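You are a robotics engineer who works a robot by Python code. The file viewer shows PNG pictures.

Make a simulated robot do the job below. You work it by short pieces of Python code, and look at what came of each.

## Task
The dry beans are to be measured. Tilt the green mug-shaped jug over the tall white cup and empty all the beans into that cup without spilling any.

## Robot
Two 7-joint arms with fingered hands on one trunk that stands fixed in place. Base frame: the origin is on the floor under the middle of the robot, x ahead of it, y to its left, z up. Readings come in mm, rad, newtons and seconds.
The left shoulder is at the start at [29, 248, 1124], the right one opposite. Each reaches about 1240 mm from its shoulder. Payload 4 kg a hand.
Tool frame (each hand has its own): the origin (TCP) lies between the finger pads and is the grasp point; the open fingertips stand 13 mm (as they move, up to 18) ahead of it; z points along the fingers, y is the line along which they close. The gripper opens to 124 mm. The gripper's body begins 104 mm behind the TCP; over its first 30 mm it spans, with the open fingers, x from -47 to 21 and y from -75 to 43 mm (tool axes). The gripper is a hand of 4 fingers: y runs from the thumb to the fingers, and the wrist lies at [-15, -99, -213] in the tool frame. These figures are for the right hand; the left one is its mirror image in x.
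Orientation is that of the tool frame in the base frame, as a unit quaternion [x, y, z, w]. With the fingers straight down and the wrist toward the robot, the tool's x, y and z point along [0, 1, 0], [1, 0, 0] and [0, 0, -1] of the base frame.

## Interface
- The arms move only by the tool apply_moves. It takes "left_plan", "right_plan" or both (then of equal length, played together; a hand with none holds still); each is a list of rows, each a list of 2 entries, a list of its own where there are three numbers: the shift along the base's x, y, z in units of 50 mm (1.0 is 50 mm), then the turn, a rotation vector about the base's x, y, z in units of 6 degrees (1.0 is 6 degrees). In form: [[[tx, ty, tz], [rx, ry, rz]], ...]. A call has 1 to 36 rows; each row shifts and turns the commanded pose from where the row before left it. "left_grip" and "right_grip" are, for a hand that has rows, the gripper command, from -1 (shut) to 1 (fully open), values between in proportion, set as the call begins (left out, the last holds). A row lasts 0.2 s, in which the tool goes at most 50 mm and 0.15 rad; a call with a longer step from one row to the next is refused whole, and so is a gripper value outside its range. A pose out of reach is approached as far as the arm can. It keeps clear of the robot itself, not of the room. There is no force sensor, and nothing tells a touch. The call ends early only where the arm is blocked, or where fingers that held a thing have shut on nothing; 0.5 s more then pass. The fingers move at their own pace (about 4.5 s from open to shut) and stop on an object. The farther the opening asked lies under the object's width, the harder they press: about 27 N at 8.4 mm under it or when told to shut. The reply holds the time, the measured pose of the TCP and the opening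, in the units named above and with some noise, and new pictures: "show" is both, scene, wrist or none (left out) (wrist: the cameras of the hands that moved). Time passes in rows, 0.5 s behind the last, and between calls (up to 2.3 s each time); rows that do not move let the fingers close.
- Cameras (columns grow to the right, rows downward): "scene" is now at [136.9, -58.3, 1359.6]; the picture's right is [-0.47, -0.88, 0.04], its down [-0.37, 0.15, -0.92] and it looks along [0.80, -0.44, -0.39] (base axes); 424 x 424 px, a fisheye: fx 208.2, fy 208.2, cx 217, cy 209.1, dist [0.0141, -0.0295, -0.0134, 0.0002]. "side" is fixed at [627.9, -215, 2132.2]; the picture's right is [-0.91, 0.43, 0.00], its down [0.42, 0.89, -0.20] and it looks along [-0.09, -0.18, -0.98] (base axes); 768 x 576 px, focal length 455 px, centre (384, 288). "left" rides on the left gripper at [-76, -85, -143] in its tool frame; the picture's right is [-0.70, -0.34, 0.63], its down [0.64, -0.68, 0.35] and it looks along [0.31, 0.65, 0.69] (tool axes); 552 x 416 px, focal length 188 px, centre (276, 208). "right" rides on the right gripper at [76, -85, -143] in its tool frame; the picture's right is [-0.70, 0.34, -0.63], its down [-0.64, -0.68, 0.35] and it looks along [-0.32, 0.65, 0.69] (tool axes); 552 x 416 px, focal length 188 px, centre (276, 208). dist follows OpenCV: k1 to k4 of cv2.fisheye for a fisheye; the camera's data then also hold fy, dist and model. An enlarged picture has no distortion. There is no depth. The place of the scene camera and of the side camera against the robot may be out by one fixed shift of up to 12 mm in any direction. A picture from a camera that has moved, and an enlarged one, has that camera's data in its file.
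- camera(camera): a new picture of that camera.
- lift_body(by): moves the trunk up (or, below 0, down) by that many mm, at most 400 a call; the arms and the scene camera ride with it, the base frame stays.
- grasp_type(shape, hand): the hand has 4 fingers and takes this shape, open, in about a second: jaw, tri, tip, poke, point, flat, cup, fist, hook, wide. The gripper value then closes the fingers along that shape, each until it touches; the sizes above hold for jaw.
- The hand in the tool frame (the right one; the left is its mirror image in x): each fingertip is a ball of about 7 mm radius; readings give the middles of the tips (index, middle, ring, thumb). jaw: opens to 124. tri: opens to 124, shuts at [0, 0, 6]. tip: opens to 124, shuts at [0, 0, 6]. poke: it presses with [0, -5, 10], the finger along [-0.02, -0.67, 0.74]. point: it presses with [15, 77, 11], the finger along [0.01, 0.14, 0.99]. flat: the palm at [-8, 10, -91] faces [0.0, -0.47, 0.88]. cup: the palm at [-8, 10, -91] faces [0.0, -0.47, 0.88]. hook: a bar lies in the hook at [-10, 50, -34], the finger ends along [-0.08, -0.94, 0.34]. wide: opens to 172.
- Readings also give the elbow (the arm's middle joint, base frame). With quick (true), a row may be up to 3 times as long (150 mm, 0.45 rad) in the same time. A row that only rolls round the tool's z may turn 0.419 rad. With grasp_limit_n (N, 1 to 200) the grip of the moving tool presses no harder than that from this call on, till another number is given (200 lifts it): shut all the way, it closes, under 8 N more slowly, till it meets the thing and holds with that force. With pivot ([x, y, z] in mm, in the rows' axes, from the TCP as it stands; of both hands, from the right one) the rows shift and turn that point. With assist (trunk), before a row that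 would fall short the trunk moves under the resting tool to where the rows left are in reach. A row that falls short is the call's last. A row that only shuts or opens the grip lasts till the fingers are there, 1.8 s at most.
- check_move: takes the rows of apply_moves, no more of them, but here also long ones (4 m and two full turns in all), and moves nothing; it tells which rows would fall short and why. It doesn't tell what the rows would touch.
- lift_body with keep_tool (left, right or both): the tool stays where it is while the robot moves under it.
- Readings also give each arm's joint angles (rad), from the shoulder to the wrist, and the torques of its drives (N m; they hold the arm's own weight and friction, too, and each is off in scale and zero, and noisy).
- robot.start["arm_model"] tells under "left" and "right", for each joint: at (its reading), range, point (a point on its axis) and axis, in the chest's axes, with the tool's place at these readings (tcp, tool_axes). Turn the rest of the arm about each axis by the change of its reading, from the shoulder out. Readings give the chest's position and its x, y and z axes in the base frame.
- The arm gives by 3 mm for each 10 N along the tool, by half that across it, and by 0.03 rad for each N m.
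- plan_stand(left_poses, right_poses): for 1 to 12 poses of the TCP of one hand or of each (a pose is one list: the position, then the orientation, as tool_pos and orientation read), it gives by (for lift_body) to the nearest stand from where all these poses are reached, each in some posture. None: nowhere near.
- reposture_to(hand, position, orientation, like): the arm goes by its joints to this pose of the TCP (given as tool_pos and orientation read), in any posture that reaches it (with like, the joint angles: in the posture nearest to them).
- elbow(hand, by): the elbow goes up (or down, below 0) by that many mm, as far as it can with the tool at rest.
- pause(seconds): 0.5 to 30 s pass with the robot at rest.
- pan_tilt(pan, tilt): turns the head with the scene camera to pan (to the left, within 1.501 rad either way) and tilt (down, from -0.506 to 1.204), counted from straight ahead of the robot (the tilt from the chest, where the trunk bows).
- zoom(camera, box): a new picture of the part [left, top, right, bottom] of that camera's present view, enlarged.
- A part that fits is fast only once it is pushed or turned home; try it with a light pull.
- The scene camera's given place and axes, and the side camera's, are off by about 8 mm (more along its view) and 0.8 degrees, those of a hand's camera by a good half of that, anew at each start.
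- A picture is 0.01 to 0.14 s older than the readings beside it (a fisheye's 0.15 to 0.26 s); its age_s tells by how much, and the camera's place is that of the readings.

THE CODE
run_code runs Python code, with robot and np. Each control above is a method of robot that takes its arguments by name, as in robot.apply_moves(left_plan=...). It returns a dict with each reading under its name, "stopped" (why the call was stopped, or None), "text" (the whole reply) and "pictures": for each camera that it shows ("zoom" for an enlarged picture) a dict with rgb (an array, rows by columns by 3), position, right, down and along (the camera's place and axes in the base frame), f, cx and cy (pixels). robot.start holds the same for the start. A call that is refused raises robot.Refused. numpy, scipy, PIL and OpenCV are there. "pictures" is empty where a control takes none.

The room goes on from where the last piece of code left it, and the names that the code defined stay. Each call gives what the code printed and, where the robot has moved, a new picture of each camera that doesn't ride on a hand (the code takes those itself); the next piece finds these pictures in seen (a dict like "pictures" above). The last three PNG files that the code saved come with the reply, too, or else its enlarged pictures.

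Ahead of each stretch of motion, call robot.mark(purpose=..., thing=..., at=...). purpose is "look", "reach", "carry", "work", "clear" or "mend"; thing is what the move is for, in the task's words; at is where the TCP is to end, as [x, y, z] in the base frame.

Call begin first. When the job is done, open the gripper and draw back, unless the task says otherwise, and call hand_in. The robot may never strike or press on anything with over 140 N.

Request:
begin()

```text
The code runs in /workdir/runs/start0.
time_s: 0.0
left_tool_pos: [727.0, -41.3, 1406.2]
left_orientation: [0.707, 0.707, 0.0, -0.001]
left_gripper_width: 123.5
left_shape: jaw
left_fingertips: [[-8.6, 69.1, 5.0], [9.2, 69.2, 4.6], [26.0, 69.8, 0.2], [0.8, -68.4, 1.2]]
left_joint angles: [2.213, 0.3, -1.337, 1.367, -1.705, 1.751, -2.098]
left_joint torques: [43.13, 0.59, 14.04, -3.17, -0.7, -1.1, -0.21]
left_elbow: [457.7, 365.2, 1397.8]
right_tool_pos: [375.9, -509.8, 1417.4]
right_orientation: [0.707, 0.707, 0.0, -0.001]
right_gripper_width: 123.6
right_shape: jaw
right_fingertips: [[7.3, 69.0, 5.1], [-9.3, 69.4, 4.7], [-25.6, 69.4, -0.1], [-0.2, -69.0, 0.3]]
right_joint angles: [0.62, 2.014, 0.354, 1.934, 2.058, -1.606, 0.476]
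right_joint torques: [2.87, 29.61, 13.36, -7.26, -0.46, 0.68, 0.12]
right_elbow: [-57.7, -712.5, 1340.3]
trunk travel left (down, up): [-284.0, 194.0]
chest position: [-7.1, -3.4, 1125.4]
chest axes: [[0.9955, 0.0003, -0.0945], [0.0, 1.0, 0.0033], [0.0945, -0.0033, 0.9955]]
head pan, tilt: [-0.489, 0.321]
at 0 s; pictures: scene, side
```

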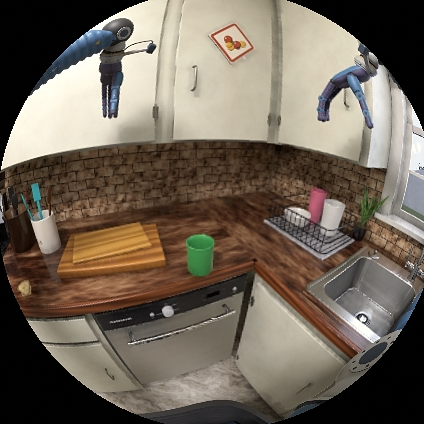

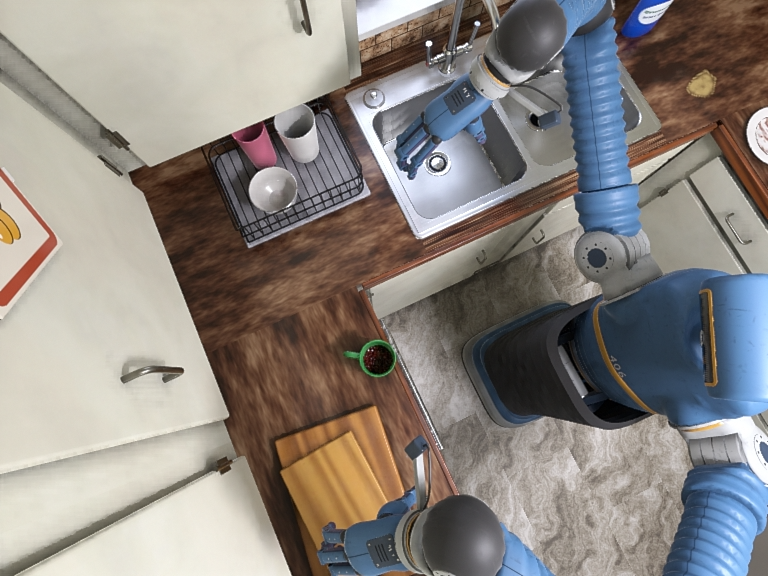

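```python
print(robot.start.keys())
print(robot.start["arm_model"])
for k,v in robot.start["pictures"].items():
    print(k,{a:b for a,b in v.items() if a!='rgb'})
z1=robot.zoom(camera="side",box=[330,320,420,390])
z2=robot.zoom(camera="side",box=[200,80,380,250])
z3=robot.zoom(camera="scene",box=[170,220,230,290])
for z in (z1,z2,z3): print({a:b for a,b in z['pictures']['zoom'].items() if a!='rgb'}, z['pictures']['zoom']['rgb'].shape)
```

```text
dict_keys(['stopped', 'text', 'time_s', 'left_tool_pos', 'left_orientation', 'left_gripper_width', 'left_shape', 'left_fingertips', 'left_joint angles', 'left_joint torques', 'left_elbow', 'right_tool_pos', 'right_orientation', 'right_gripper_width', 'right_shape', 'right_fingertips', 'right_joint angles', 'right_joint torques', 'right_elbow', 'trunk travel left (down, up)', 'chest position', 'chest axes', 'head pan, tilt', 'pictures', 'arm_model'])
{'left': {'at': [2.2129, 0.30055, -1.33675, 1.36589, -1.70449, 1.74987, -2.09754], 'range': [[-1.15192, 2.96706], [-0.40143, 2.56563], [-2.56563, 2.56563], [0.03491, 2.51327], [-2.86234, 2.86234], [-2.00713, 2.00713], [-3.00197, 3.00197]], 'point': [[36.2, 166.5, 1.2], [36.2, 251.8, 0.9], [155.3, 298.2, 90.4], [436.4, 372.6, 312.4], [500.5, 259.9, 402.5], [580.0, -16.9, 556.1], [617.2, -17.1, 515.6]], 'axis': [[-0.0003, -1.0, 0.0033], [-0.6014, 0.0028, 0.7989], [-0.7632, -0.2977, -0.5735], [0.6398, -0.2241, -0.7351], [-0.2437, 0.848, -0.4706], [0.637, 0.5058, 0.5817], [-0.6762, 0.0044, 0.7367]], 'slides': [False, False, False, False, False, False, False], 'tcp': [699.2, -33.1, 353.5], 'tool_axes': [[0.0004, 1.0, -0.0057], [0.9953, 0.0001, 0.0967], [0.0967, -0.0057, -0.9953]]}, 'right': {'at': [0.61907, 2.01428, 0.35378, 1.93435, 2.05705, -1.60535, 0.47717], 'range': [[-1.15192, 2.96706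], [-0.40143, 2.56563], [-2.56563, 2.56563], [0.03491, 2.51327], [-2.86234, 2.86234], [-2.00713, 2.00713], [-3.00197, 3.00197]], 'point': [[36.1, -159.0, 2.3], [36.1, -244.3, 2.6], [-3.0, -385.0, 57.4], [-72.9, -707.9, 214.7], [23.0, -665.8, 332.8], [228.9, -515.0, 536.3], [266.1, -515.2, 495.7]], 'axis': [[-0.0003, -1.0, 0.0033], [-0.8125, -0.0017, -0.5829], [-0.2504, -0.902, 0.3516], [-0.7753, 0.4043, 0.4852], [0.631, 0.462, 0.6232], [0.3377, -0.8868, 0.3154], [0.6762, -0.0045, -0.7367]], 'slides': [False, False, False, False, False, False, False], 'tcp': [348.1, -501.2, 333.5], 'tool_axes': [[0.0007, 1.0, -0.0055], [0.9953, -0.0002, 0.0966], [0.0966, -0.0055, -0.9953]]}}
scene {'position': array([ 136.9,  -58.3, 1359.6]), 'right': array([-0.4672, -0.8832,  0.0414]), 'down': array([-0.3666,  0.1509, -0.9181]), 'along': array([ 0.8046, -0.4441, -0.3943]), 'f': 208.2, 'cx': 217.0, 'cy': 209.1, 'fy': 208.2, 'dist': array([ 0.0141, -0.0295, -0.0134,  0.0002]), 'model': 'fisheye', 'age_s': 0.183}
right {'position': array([ 290.9, -436. , 1560.2]), 'right': array([ 0.3387, -0.6965,  0.6325]), 'down': array([-0.6828, -0.6445, -0.344 ]), 'along': array([ 0.6473, -0.3155, -0.694 ]), 'f': 187.8, 'cx': 276.0, 'cy': 208.0, 'age_s': 0.035}
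left {'position': array([ 642.2, -121.3, 1548.8]), 'right': array([-0.3384, -0.6957, -0.6337]), 'down': array([-0.6823,  0.6451, -0.3439]), 'along': array([ 0.648,  0.316, -0.693]), 'f': 187.8, 'cx': 276.0, 'cy': 208.0, 'age_s': 0.031}
side {'position': array([ 627.9, -215. , 2132.2]), 'right': array([-0.9051,  0.4253,  0.    ]), 'down': array([ 0.4164,  0.8861, -0.2034]), 'along': array([-0.0865, -0.1841, -0.9791]), 'f': 455.1, 'cx': 384.0, 'cy': 288.0, 'age_s': 0.019}
{'position': array([ 627.9, -215. , 2132.2]), 'right': array([-0.9051,  0.4253,  0.    ]), 'down': array([ 0.4164,  0.8861, -0.2034]), 'along': array([-0.0865, -0.1841, -0.9791]), 'f': 3744.8, 'cx': 458.1, 'cy': -263.3, 'age_s': 0.019} (576, 768, 3)
{'position': array([ 627.9, -215. , 2132.2]), 'right': array([-0.9051,  0.4253,  0.    ]), 'down': array([ 0.4164,  0.8861, -0.2034]), 'along': array([-0.0865, -0.1841, -0.9791]), 'f': 1542.0, 'cx': 702.5, 'cy': 704.8, 'age_s': 0.019} (576, 768, 3)
{'position': array([ 136.9,  -58.3, 1359.6]), 'right': array([-0.4672, -0.8832,  0.0414]), 'down': array([-0.3666,  0.1509, -0.9181]), 'along': array([ 0.8046, -0.4441, -0.3943]), 'f': 1164.3, 'cx': 314.2, 'cy': -61.1, 'age_s': 0.183} (424, 424, 3)
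at 0 s; pictures: 002_zoom.png, 003_zoom.png, 004_zoom.png
```

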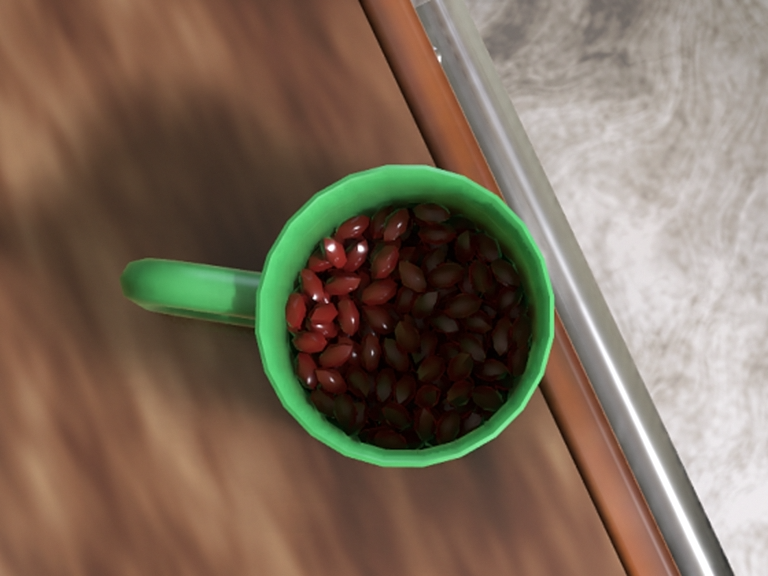

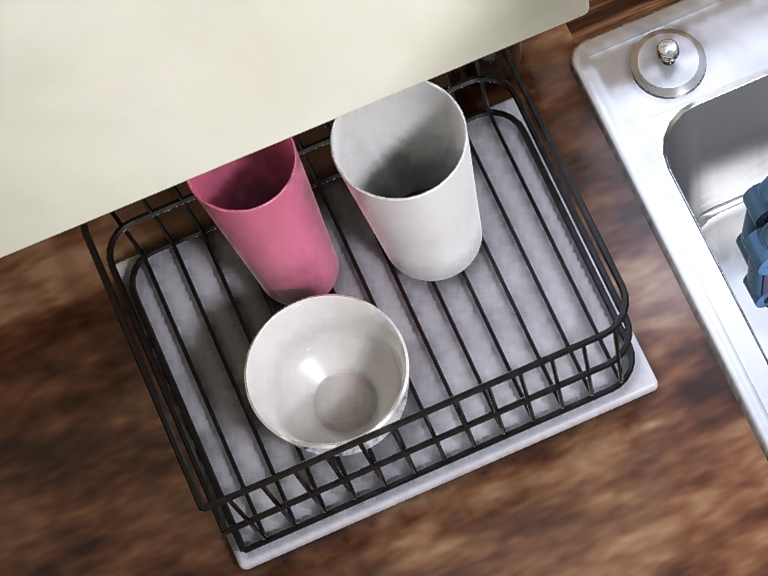

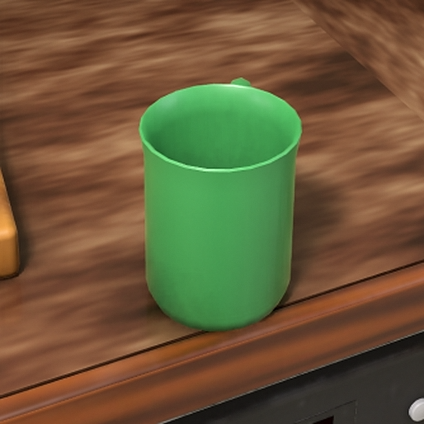

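```python
from PIL import Image
Zjs=z1['pictures']['zoom'];Zrs=z2['pictures']['zoom'];Zjc=z3['pictures']['zoom']
Zrc=robot.zoom(camera="scene",box=[255,160,375,280])['pictures']['zoom']
print({a:b for a,b in Zrc.items() if a!='rgb'})
Image.fromarray(Zrc['rgb']).resize((848,848),Image.LANCZOS).save('a.png')
R0=robot.camera(camera='right')['pictures']['right'];L0=robot.camera(camera='left')['pictures']['left']
Image.fromarray(R0['rgb']).resize((1104,832),Image.LANCZOS).save('b.png')
Image.fromarray(L0['rgb']).resize((1104,832),Image.LANCZOS).save('c.png')
```

```text
{'position': array([ 136.9,  -58.3, 1359.6]), 'right': array([-0.4672, -0.8832,  0.0414]), 'down': array([-0.3666,  0.1509, -0.9181]), 'along': array([ 0.8046, -0.4441, -0.3943]), 'f': 509.4, 'cx': -94.1, 'cy': 173.4, 'age_s': 0.183}
at 0 s; pictures: a.png, b.png, c.png
```

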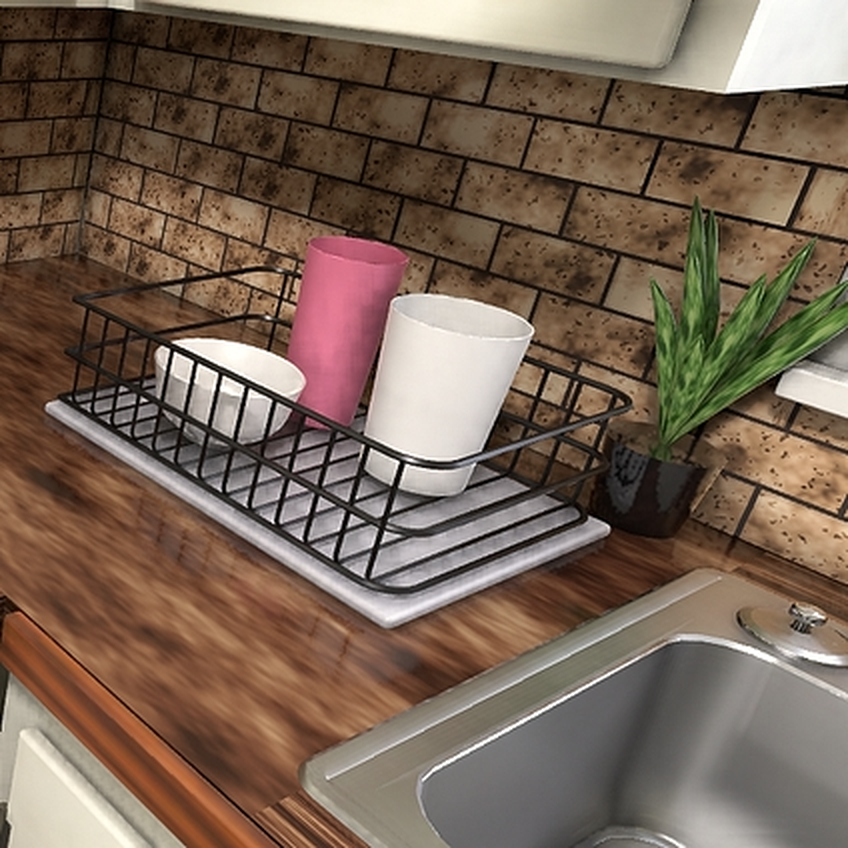

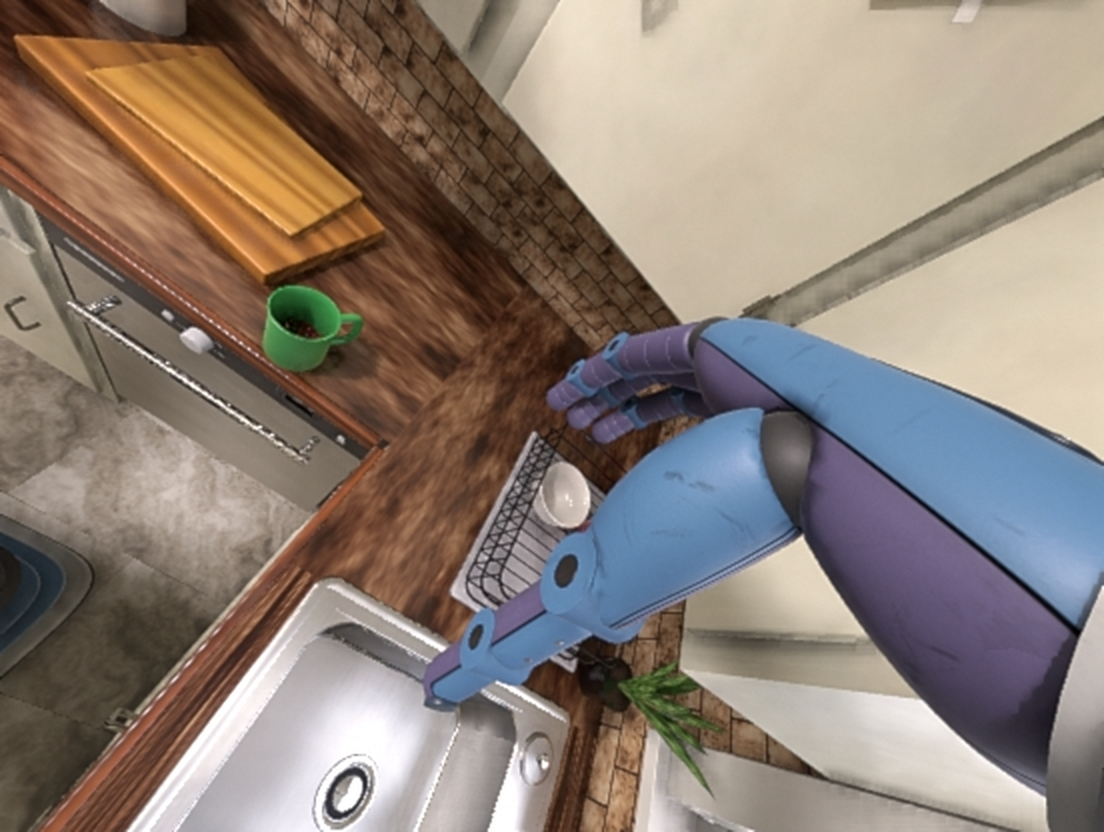

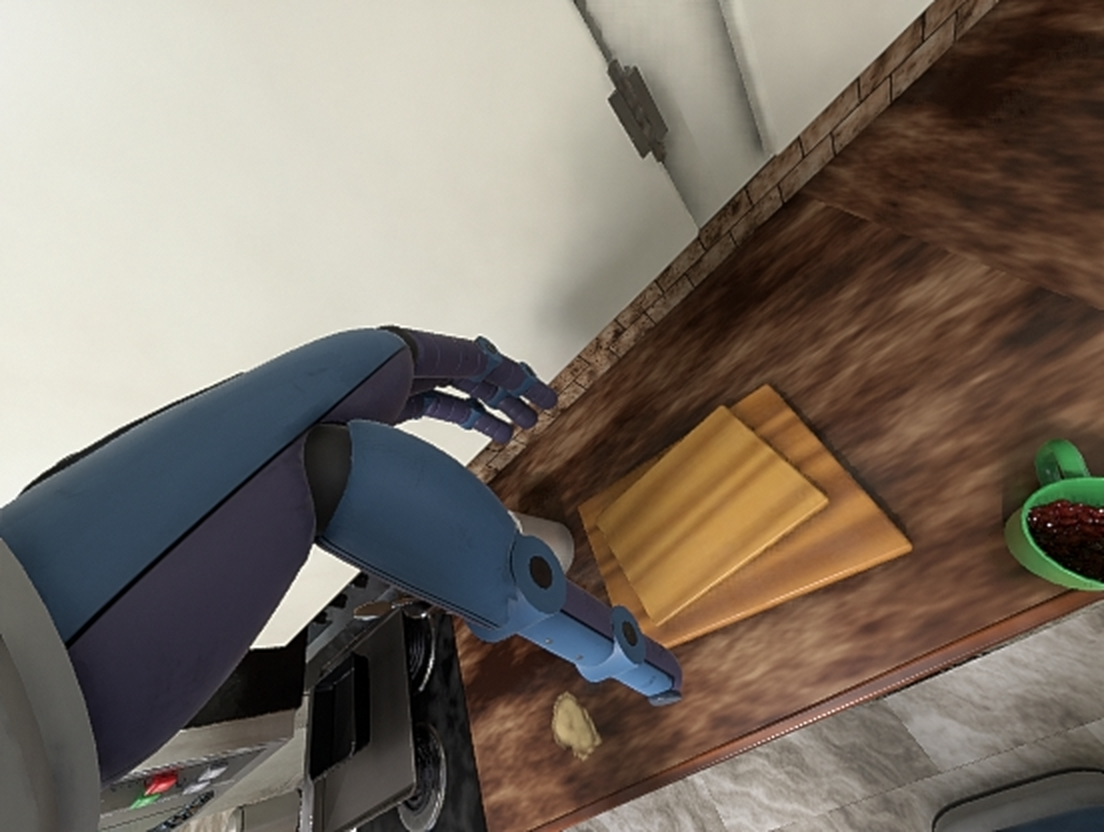

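```python
import cv2
from scipy.optimize import least_squares
from scipy.spatial.transform import Rotation as Rot
np.set_printoptions(precision=3,suppress=True,linewidth=160)
def ray(c,u,v):
    if c.get('model')=='fisheye':
        K=np.array([[c['f'],0,c['cx']],[0,c['fy'],c['cy']],[0,0,1.]])
        x,y=cv2.fisheye.undistortPoints(np.array([[[u,v]]],float),K,np.array(c['dist'],float))[0,0]
    else:
        x=(u-c['cx'])/c['f'];y=(v-c['cy'])/c['f']
    d=np.array(c['right'])*x+np.array(c['down'])*y+np.array(c['along'])
    return np.array(c['position'],float),d/np.linalg.norm(d)
def proj(c,P):
    P=np.atleast_2d(P)-c['position']
    X=np.stack([P@c['right'],P@c['down'],P@c['along']],1)
    if c.get('model')=='fisheye':
        r=np.hypot(X[:,0],X[:,1]);th=np.arctan2(r,X[:,2]);k=c['dist']
        td=th*(1+k[0]*th**2+k[1]*th**4+k[2]*th**6+k[3]*th**8)
        return np.stack([c['cx']+c['f']*td*X[:,0]/r,c['cy']+c['fy']*td*X[:,1]/r],1)
    return np.stack([c['cx']+c['f']*X[:,0]/X[:,2],c['cy']+c['f']*X[:,1]/X[:,2]],1)
def tri(*obs):
    A=np.zeros((3,3));b=np.zeros(3);rs=[]
    for c,u,v in obs:
        o,d=ray(c,u,v);M=np.eye(3)-np.outer(d,d);A+=M;b+=M@o;rs.append((o,M))
    p=np.linalg.solve(A,b)
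    return p,[round(float(np.linalg.norm(M@(p-o))),1) for o,M in rs]
def onz(c,u,v,z):
    o,d=ray(c,u,v);return o+d*(z-o[2])/d[2]
def fitcirc(obs,x0):
    def res(x):
        r=[]
        for c,pts in obs:
            for u,v in pts:
                t=np.linspace(0,2*np.pi,720)
                P=np.stack([x[0]+x[3]*np.cos(t),x[1]+x[3]*np.sin(t),x[2]+0*t],1)
                o,d=ray(c,u,v)
                D=np.linalg.norm(np.cross(P-o,d),axis=1).min()
                s=np.sign(np.linalg.norm(onz(c,u,v,x[2])[:2]-x[:2])-x[3])
                r.append(D*s)
        return r
    s=least_squares(res,x0,diff_step=1e-4)
    return s.x,np.round(s.fun,1)
jug_s=[(256,320),(262,270),(300,208),(385,165),(430,166),(500,198),(545,265),(554,315),(545,372),(500,432),(420,467),(385,466),(300,425),(264,368)]
jug_c=[(139,127),(160,98),(190,86),(220,83),(260,89),(290,106),(302,127),(290,150),(260,165),(225,171),(190,168),(155,152)]
print(fitcirc([(Zjs,jug_s),(Zjc,jug_c)],[610,-270,1000,45]))
cup_s=[(331,140),(337,170),(360,191),(395,199),(430,192),(458,165),(468,130),(458,100),(430,81)]
cup_c=[(u/2,v/2) for u,v in [(391,303),(410,294),(450,295),(490,304),(520,316),(533,329),(520,337),(490,338),(450,332),(415,320)]]
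print(fitcirc([(Zrs,cup_s),(Zrc,cup_c)],[550,-900,1050,50]))
print('mat corner',tri((Zrs,657,387),(Zrc,388/2,626/2)),tri((Zrs,243,568),(Zrc,46/2,407/2)))
print('counter corner',tri((robot.start['pictures']['side'],362,288),(robot.start['pictures']['scene'],253,262),(R0,385/2,444/2)))
print('board corner',tri((robot.start['pictures']['side'],376,405),(robot.start['pictures']['scene'],164,262),(R0,266/2,278/2),(L0,911/2,548/2)))
print('board corner2',tri((robot.start['pictures']['side'],276,439),(robot.start['pictures']['scene'],157,224),(R0,384/2,231/2),(L0,766/2,385/2)))
```

```text
(array([ 617.825, -273.185, 1025.787,   43.413]), array([ 0.1,  0.5,  0.6,  1. ,  0.9,  0.8,  0.3,  0.3,  0.6,  0.1,  0.3,  0.1,  0.3,  0.2, -0.2, -0.3, -0.2, -0.4, -0.9, -1.7, -1.1, -0.7, -0.8, -0.4, -0.4,
       -0.9]))
(array([ 558.528, -904.643, 1077.911,   52.244]), array([-1.9, -1.8, -3.3, -4.1, -2.6, -1.8,  1.6,  4.3,  3.2,  9.4,  3.3,  0.7, -1.3, -3.6, -8.5, -4.5, -1.5,  0.7,  2.2]))
mat corner (array([ 444.25 , -700.918,  920.743]), [5.9, 5.9]) (array([ 814.674, -703.581,  918.532]), [3.7, 3.7])
counter corner (array([ 579.592, -467.178,  911.474]), [5.8, 8.2, 3.7])
board corner (array([ 673.26 , -170.764,  939.69 ]), [4.0, 3.2, 4.0, 6.1])
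board corner2 (array([ 931.67 , -201.802,  947.842]), [3.7, 4.8, 8.6, 9.6])
at 0 s; pictures: none, as the robot has not moved
```

```python
def Z(cam,box):
    return robot.zoom(camera=cam,box=[int(b) for b in box])['pictures']['zoom']
def save(c,name,s=1,pts=None,lines=None):
    im=np.ascontiguousarray(c['rgb'])
    if s!=1: im=cv2.resize(im,None,fx=s,fy=s,interpolation=cv2.INTER_CUBIC)
    im=im.copy()
    if pts is not None:
        for p in proj(c,pts): cv2.circle(im,(int(round(p[0]*s)),int(round(p[1]*s))),3,(255,255,0),-1)
    if lines is not None:
        for l in lines: cv2.polylines(im,[np.round(proj(c,l)*s*8).astype(np.int32)],False,(255,0,0),1,cv2.LINE_AA,3)
    Image.fromarray(im).save(name)
S=robot.start
def pose(r,h='right'): return np.array(r[h+'_tool_pos'],float),Rot.from_quat(r[h+'_orientation'])
def tips(r,h='right'):
    p,R=pose(r,h);return p+R.apply(r[h+'_fingertips'])
Hrc=Z('scene',[300,35,400,135]);save(Hrc,'a.png',2,tips(S))
Hrs=Z('side',[385,90,505,190]);save(Hrs,'b.png',1,tips(S))
Hlc=Z('scene',[70,30,170,130]);save(Hlc,'c.png',2,tips(S,'left'))
```

```text
at 0 s; pictures: a.png, b.png, c.png
```

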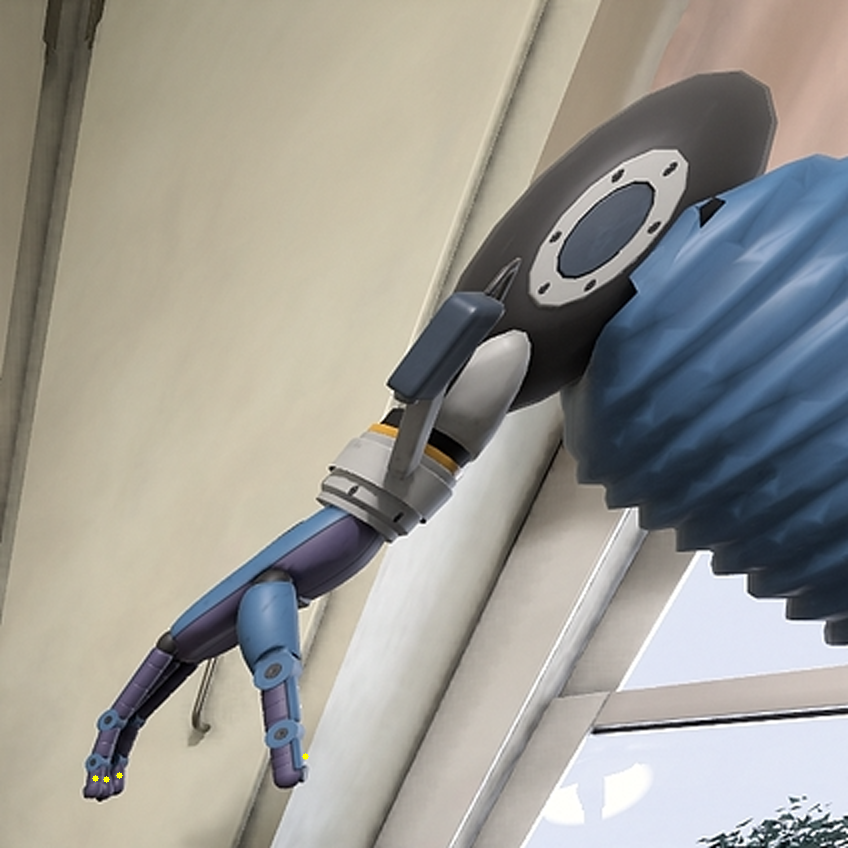

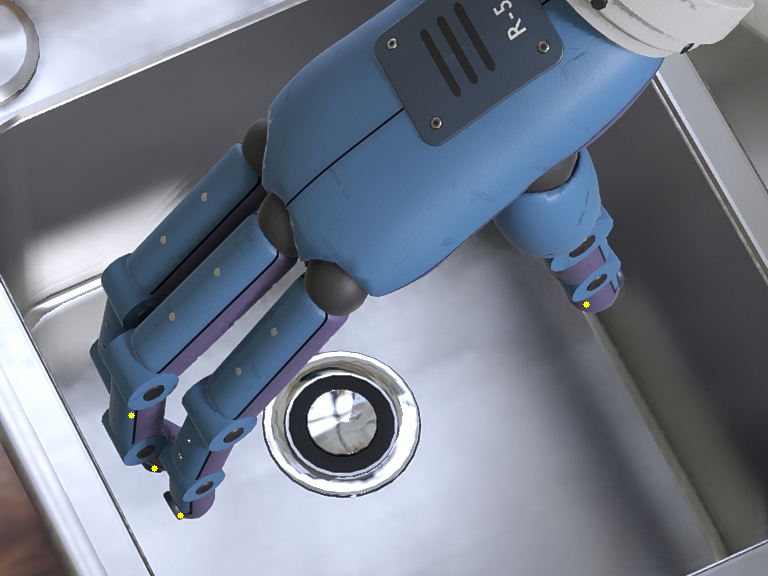

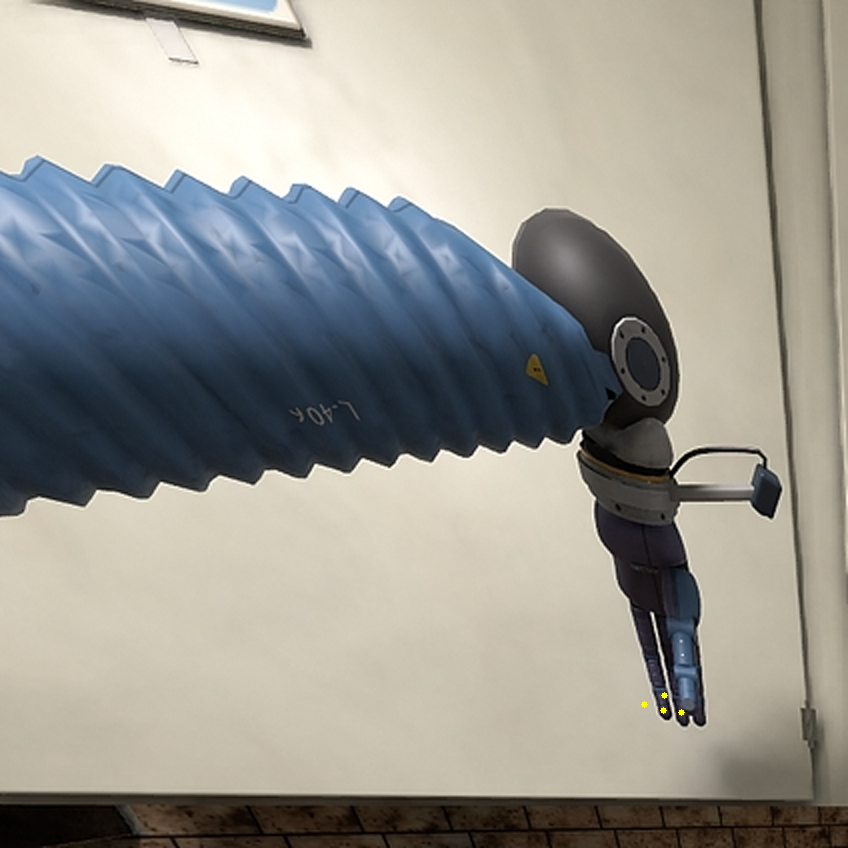

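```python
Rj=Z('right',[110,120,200,200]);save(Rj,'a.png',2)
Rr=Z('right',[190,190,330,410]);save(Rr,'b.png',2)
Lj=Z('left',[440,200,552,310]);save(Lj,'c.png',2)
```

```text
at 0 s; pictures: a.png, b.png, c.png
```

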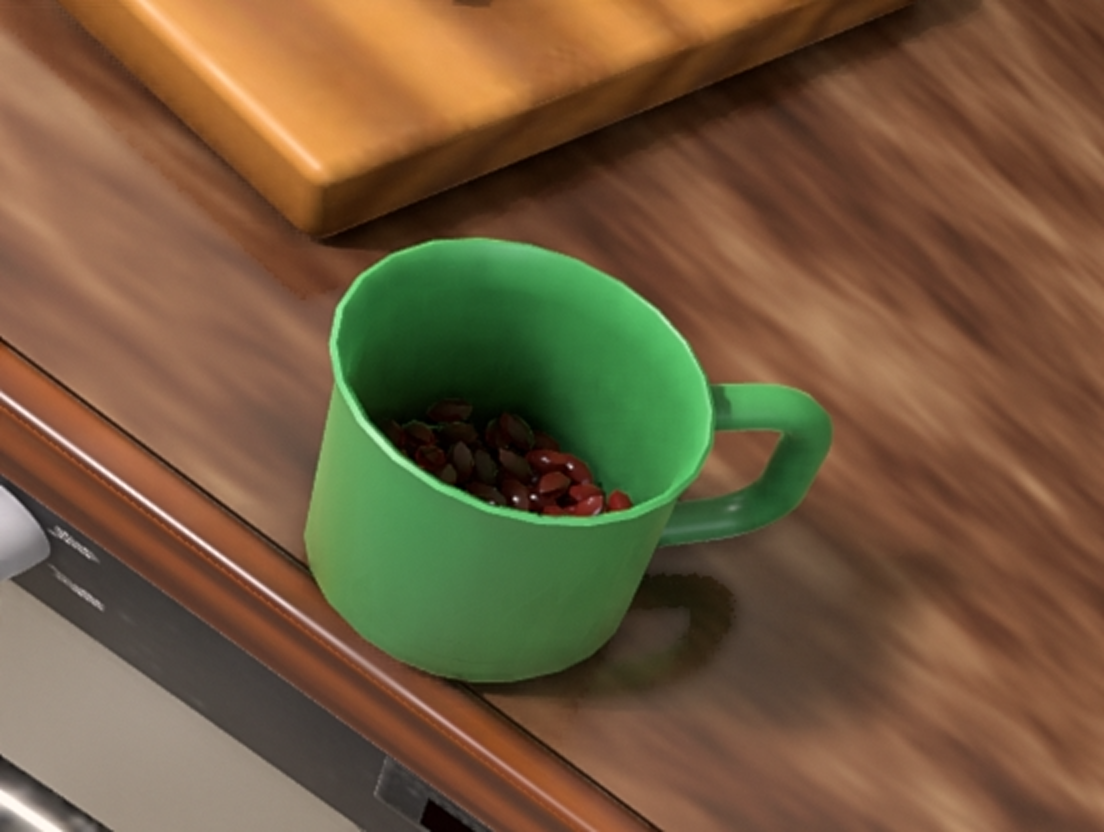

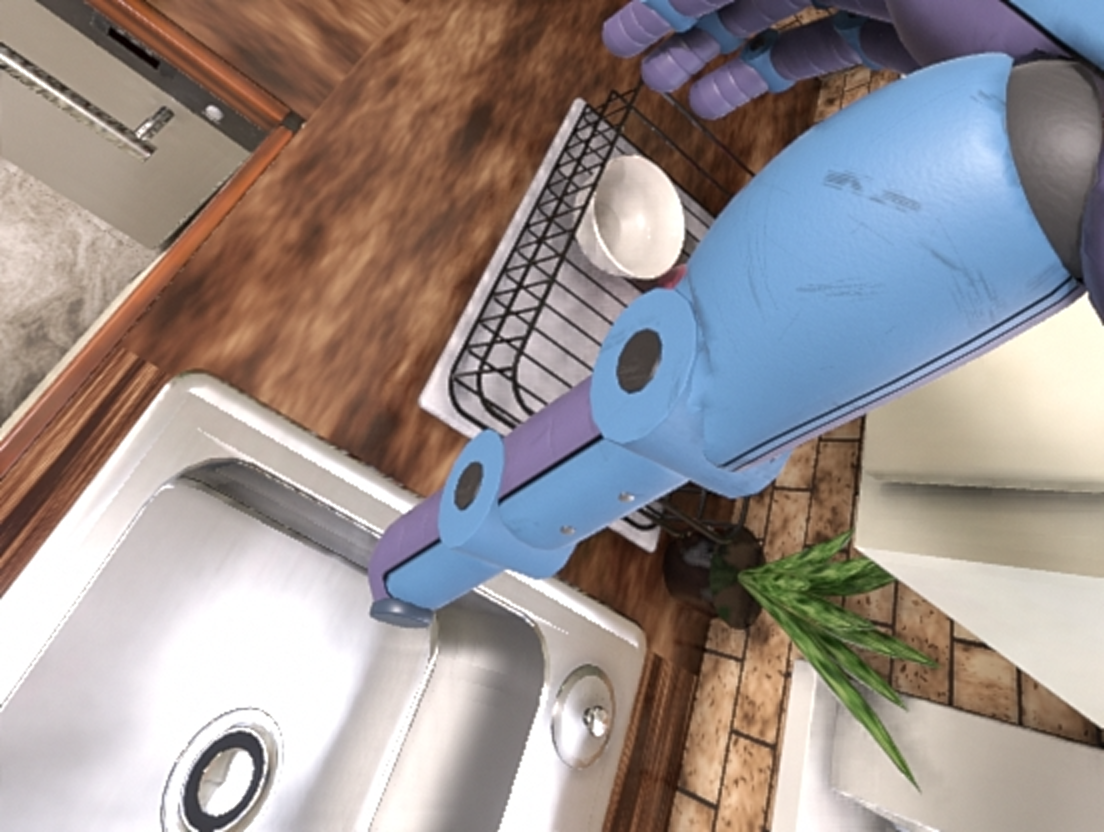

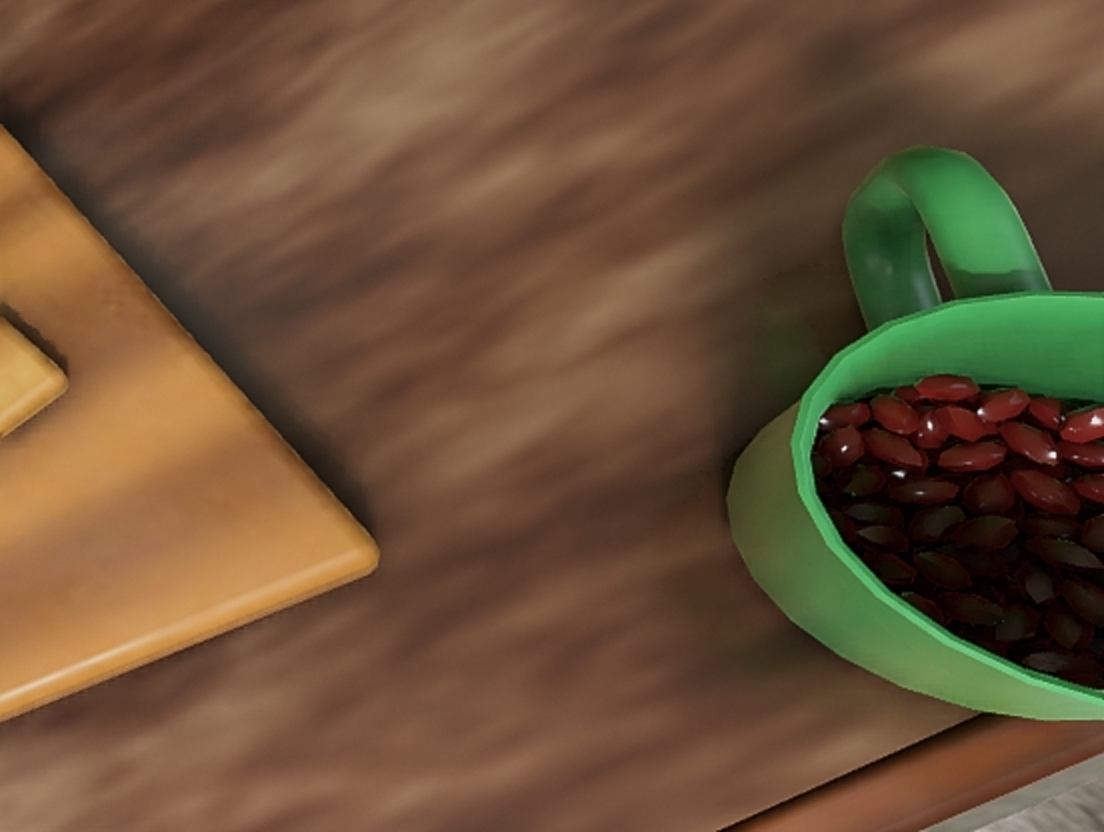

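```python
Wc=Z('scene',[260,110,424,300]);save(Wc,'a.png',2)
Ws=Z('side',[280,0,560,210]);save(Ws,'b.png',1)
Sc0=robot.camera(camera='scene')['pictures']['scene'];save(Sc0,'c.png',2.5)
```

```text
at 0 s; pictures: a.png, b.png, c.png
```

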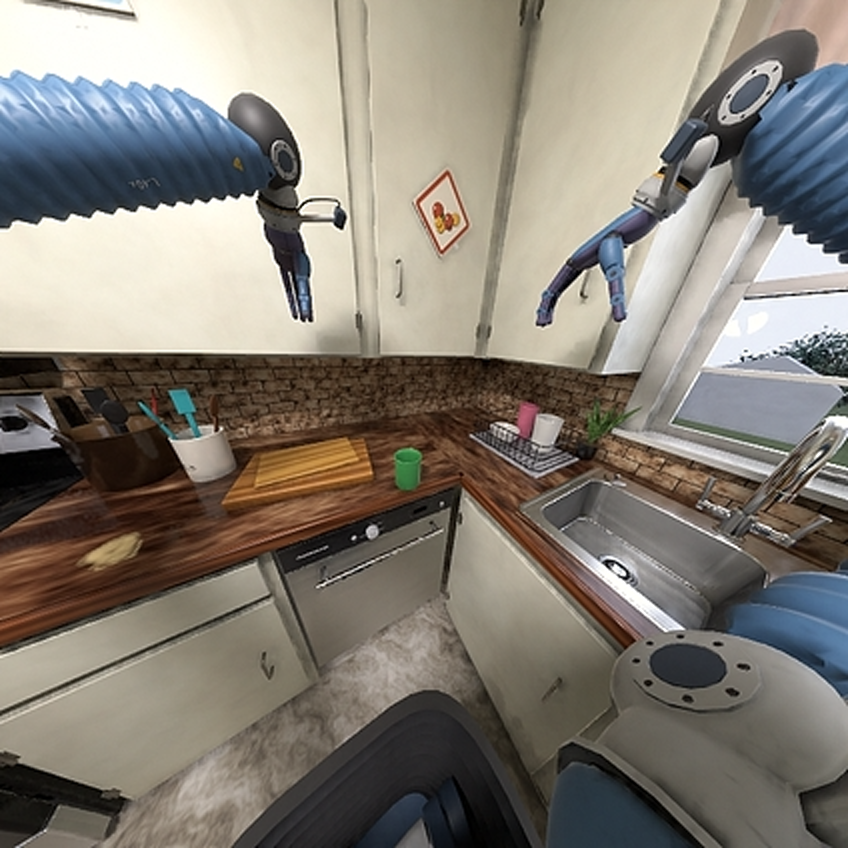

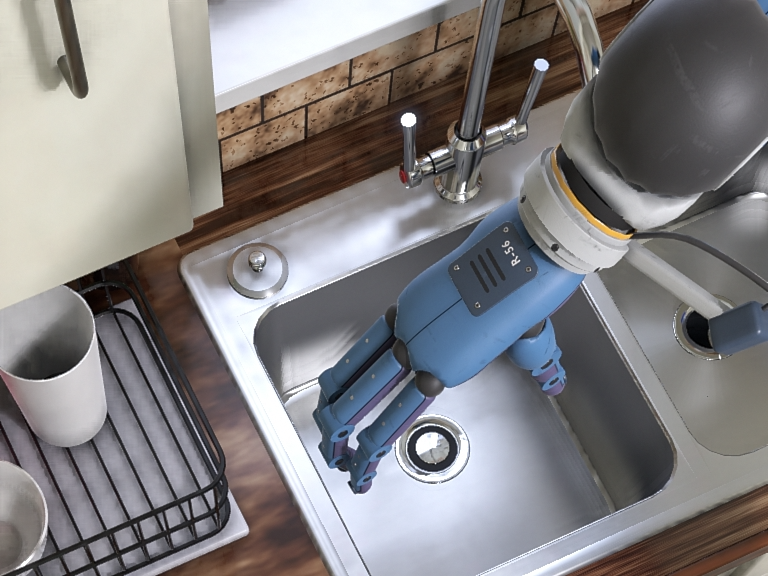

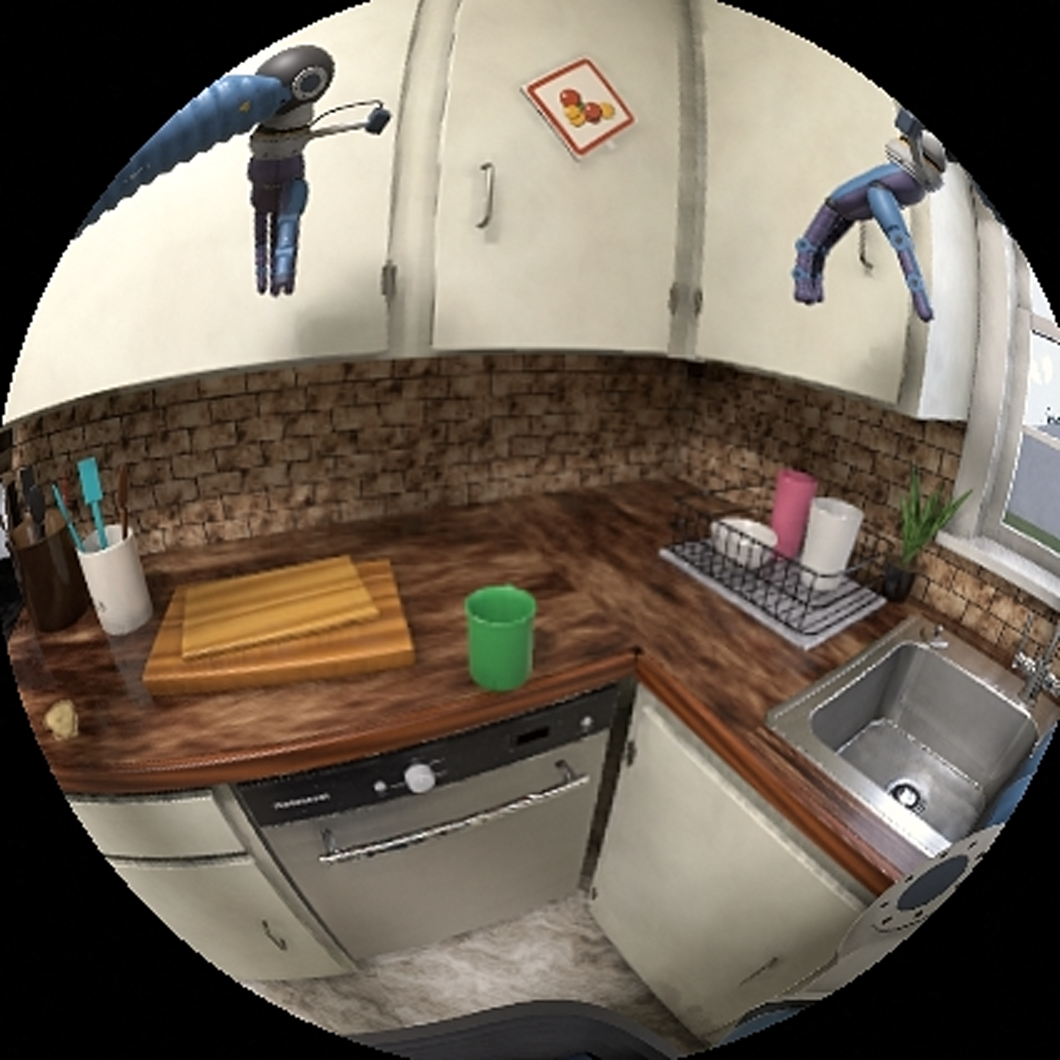

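```python
CAM={}
def tag(c,n): c['name']=n; return c
for c in (Zjs,Zrs,Hrs,Ws,S['pictures']['side']): tag(c,'side')
for c in (Zjc,Zrc,Hrc,Hlc,Wc,Sc0): tag(c,'scene')
for c in (R0,Rj,Rr): tag(c,'right')
for c in (L0,Lj): tag(c,'left')
def Z(cam,box):
    return tag(robot.zoom(camera=cam,box=[int(b) for b in box])['pictures']['zoom'],cam)
def C(cam): return tag(robot.camera(camera=cam)['pictures'][cam],cam)
names=['side','scene','right','left']
def corr(c,par=None):
    par=CAM if par is None else par
    x=par[c['name']];M=np.stack([c['right'],c['down'],c['along']],1)
    M2=M@Rot.from_rotvec(x[3:]/1000).as_matrix()
    d=dict(c);d['position']=c['position']+M@x[:3];d['right'],d['down'],d['along']=M2.T
    return d
def circres(c,pts,x,n=np.array([0,0,1.])):
    # signed distance (mm) of rays to a circle
    out=[]
    for u,v in pts:
        o,d=ray(c,u,v);p=o+d*((x[:3]-o)@n)/(d@n);e=p-x[:3];r=np.linalg.norm(e);e/=r
        t=np.cross(n,e);m=np.cross(t,d);m/=np.linalg.norm(m)
        out.append((r-x[3])*abs(e@m))
    return out
h=lambda L,s=2:[(u/s,v/s) for u,v in L]
PTS=[[(Zrs,656,385),(Zrc,389/2,621/2),(Rr,420/2,404/2)],
     [(Zrs,243,567),(Zrc,46/2,404/2),(Rr,578/2,98/2)],
     [(Zrs,514,99),(Zrc,610/2,527/2),(Rr,654/2,551/2)],
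     [(Zrs,668,47),(Zrc,806/2,611/2),(Rr,598/2,721/2)],
     [(Rj,322/2,181/2),(Lj,376/2,556/2),(S['pictures']['side'],376.5,405.5),(Sc0,412/2.5,650/2.5)],
     [(S['pictures']['side'],276,439.5),(Sc0,389/2.5,561/2.5),(R0,384/2,231/2),(L0,766/2,385/2)],
     [(Hrs,341,423),(Rr,224/2,780/2)],
     [(S['pictures']['side'],351,431),(Sc0,377/2.5,609/2.5),(R0,290/2,233/2),(L0,827/2,498/2)]]
FIX=[(Hrc,288/2,774/2,tips(S)[3]),(Hrc,97/2,787/2,tips(S)[0]),(Hlc,686/2,702/2,tips(S,'left')[3]),(Hlc,700/2,718/2,tips(S,'left')[0]),(Hlc,683/2,717/2,tips(S,'left')[1]),(Hlc,665/2,711/2,tips(S,'left')[2]),(Hrs,598,294,tips(S)[3]),(Hrs,192,500,tips(S)[0])]
jug_r=h([(330,345),(337,306),(360,274),(393,252),(435,239),(480,238),(530,245),(580,261),(630,287),(675,330),(705,375),(716,420),(707,463),(678,497),(640,516),(590,526),(540,524),(490,515),(440,493),(395,462),(360,425),(338,385)])
jug_l=h([(791,445),(802,396),(835,354),(890,320),(960,299),(1045,291),(799,495),(828,549),(880,600),(945,645),(1020,682),(1095,706)])
CIRC=[[(Zjs,jug_s),(Zjc,jug_c),(Rj,jug_r),(Lj,jug_l)],[(Zrs,cup_s),(Zrc,cup_c)]]
C0=[[618,-273,1026,43],[558,-905,1078,50]]
def BA():
    global CAM
    P0=[tri(*o)[0] for o in PTS]
    x0=np.concatenate([np.zeros(24),np.ravel(P0),np.ravel(C0)])
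    sig=np.array([8,8,10,9,9,9]*2+[3,3,4,5,5,5]*2,float)
    def res(x):
        par={n:x[6*i:6*i+6] for i,n in enumerate(names)}
        r=list(x[:24]/sig);k=24
        for o in PTS:
            p=x[k:k+3];k+=3
            for c,u,v in o:
                cc=corr(c,par);oo,d=ray(cc,u,v);s=max(1.2,0.8*np.linalg.norm(p-oo)/c['f']);r+=list(np.cross(p-oo,d)/s)
        for c,u,v,p in FIX:
            oo,d=ray(corr(c,par),u,v);r+=list(np.cross(p-oo,d)/1.5)
        for o in CIRC:
            q=x[k:k+4];k+=4
            for c,pts in o: r+=list(np.array(circres(corr(c,par),pts,q))/0.8)
        return np.array(r)
    s=least_squares(res,x0,loss='soft_l1')
    CAM={n:s.x[6*i:6*i+6] for i,n in enumerate(names)}
    n=24+3*len(PTS)
    sd=np.sqrt(np.diag(np.linalg.inv(s.jac.T@s.jac)))
    print(CAM);print(s.x[24:n].reshape(-1,3));print(s.x[n:].reshape(-1,4),sd[n:]);print('rms',np.sqrt(np.mean(s.fun[24:]**2)),np.abs(s.fun[24:]).max())
    return s.x[n:].reshape(-1,4)
cs=BA()
def T(*obs): return tri(*[(corr(c),u,v) for c,u,v in obs])
print('cab corner',T((Ws,223,207),(Zrc,728/2,92/2),(Rr,856/2,548/2)))
print('door corner',T((Ws,192,229),(Zrc,668/2,67/2)))
print('cab inner corner',T((S['pictures']['side'],146,166),(Sc0,697/2.5,357/2.5)))
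print('cab corner 2',T((S['pictures']['side'],228,418),(Sc0,433/2.5,348/2.5)))
print('rack top',T((Zrs,205,508),(Zrc,76/2,298/2)),T((Zrs,622,322),(Zrc,425/2,466/2)))
print('pink',fitcirc([(corr(Zrs),[(189,183),(205,203),(235,211),(270,201),(292,175),(296,150)]),(corr(Zrc),h([(308,243),(325,237),(360,239),(395,248),(411,259),(395,264),(360,261),(325,252)]))],[660,-900,1100,40]))
print('handle tip',T((Zjs,122,283),(Rj,830/2,425/2),(Lj,920/2,150/2)))
print('plant tip',T((Zrc,697/2,196/2),(Rr,893/2,580/2)),T((Zrc,652/2,279/2),(Rr,852/2,531/2)),'pot',T((Zrc,662/2,458/2),(Rr,740/2,577/2)))
print('tap', T((Ws,408,120),(Wc,712/2,478/2)),T((Ws,541,65),(Wc,827/2,519/2)))
```

```text
{'side': array([-1.08 ,  2.387, -9.067, -5.321, -3.16 , -4.933]), 'scene': array([ -8.38 ,   3.027, -18.171,   3.701,   0.799,  -6.846]), 'right': array([ 0.07 , -0.554,  7.963, 10.458,  1.237, -0.975]), 'left': array([-1.551,  4.562,  8.557, -3.094, -3.194,  4.913])}
[[  448.318  -703.819   917.749]
 [  823.576  -701.06    919.395]
 [  450.316 -1000.683   918.577]
 [  312.476  -977.002   935.981]
 [  680.511  -163.491   939.789]
 [  942.725  -191.367   939.543]
 [  173.668  -780.364   734.776]
 [  760.422  -134.419   961.904]]
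[[ 625.2   -266.597 1018.721   44.384]
 [ 566.898 -900.982 1082.884   51.97 ]] [2.839 1.568 2.68  0.274 2.454 5.025 3.933 0.517]
rms 0.45308498030995076 1.909551851161589
cab corner (array([ 411.515, -801.517, 1293.279]), [1.0, 1.5, 0.8])
door corner (array([ 441.084, -788.769, 1302.71 ]), [2.8, 2.8])
cab inner corner (array([ 885.74 , -792.02 , 1301.605]), [1.6, 1.6])
cab corner 2 (array([ 910.416, -268.962, 1306.053]), [0.3, 0.3])
rack top (array([ 814.068, -709.878, 1035.714]), [0.6, 0.6]) (array([ 466.453, -717.34 , 1032.324]), [2.2, 2.2])
pink (array([ 681.884, -922.016, 1102.184,   42.305]), array([-1. ,  0.6,  0.2,  0.1, -0.4, -0.3,  0.9, -0.7, -0.2, -0.3,  0.8, -0.1, -0.7, -0.9]))
handle tip (array([ 698.438, -313.561,  989.94 ]), [1.1, 0.3, 1.0])
plant tip (array([ 455.362, -961.939, 1206.795]), [8.6, 8.6]) (array([  498.944, -1034.175,  1120.587]), [0.0, 0.0]) pot (array([  462.145, -1083.98 ,   960.97 ]), [0.4, 0.4])
tap (array([ 139.236, -984.736, 1044.746]), [0.0, 0.0]) (array([ -12.966, -986.323, 1044.005]), [1.3, 1.3])
at 0 s; pictures: none, as the robot has not moved
```

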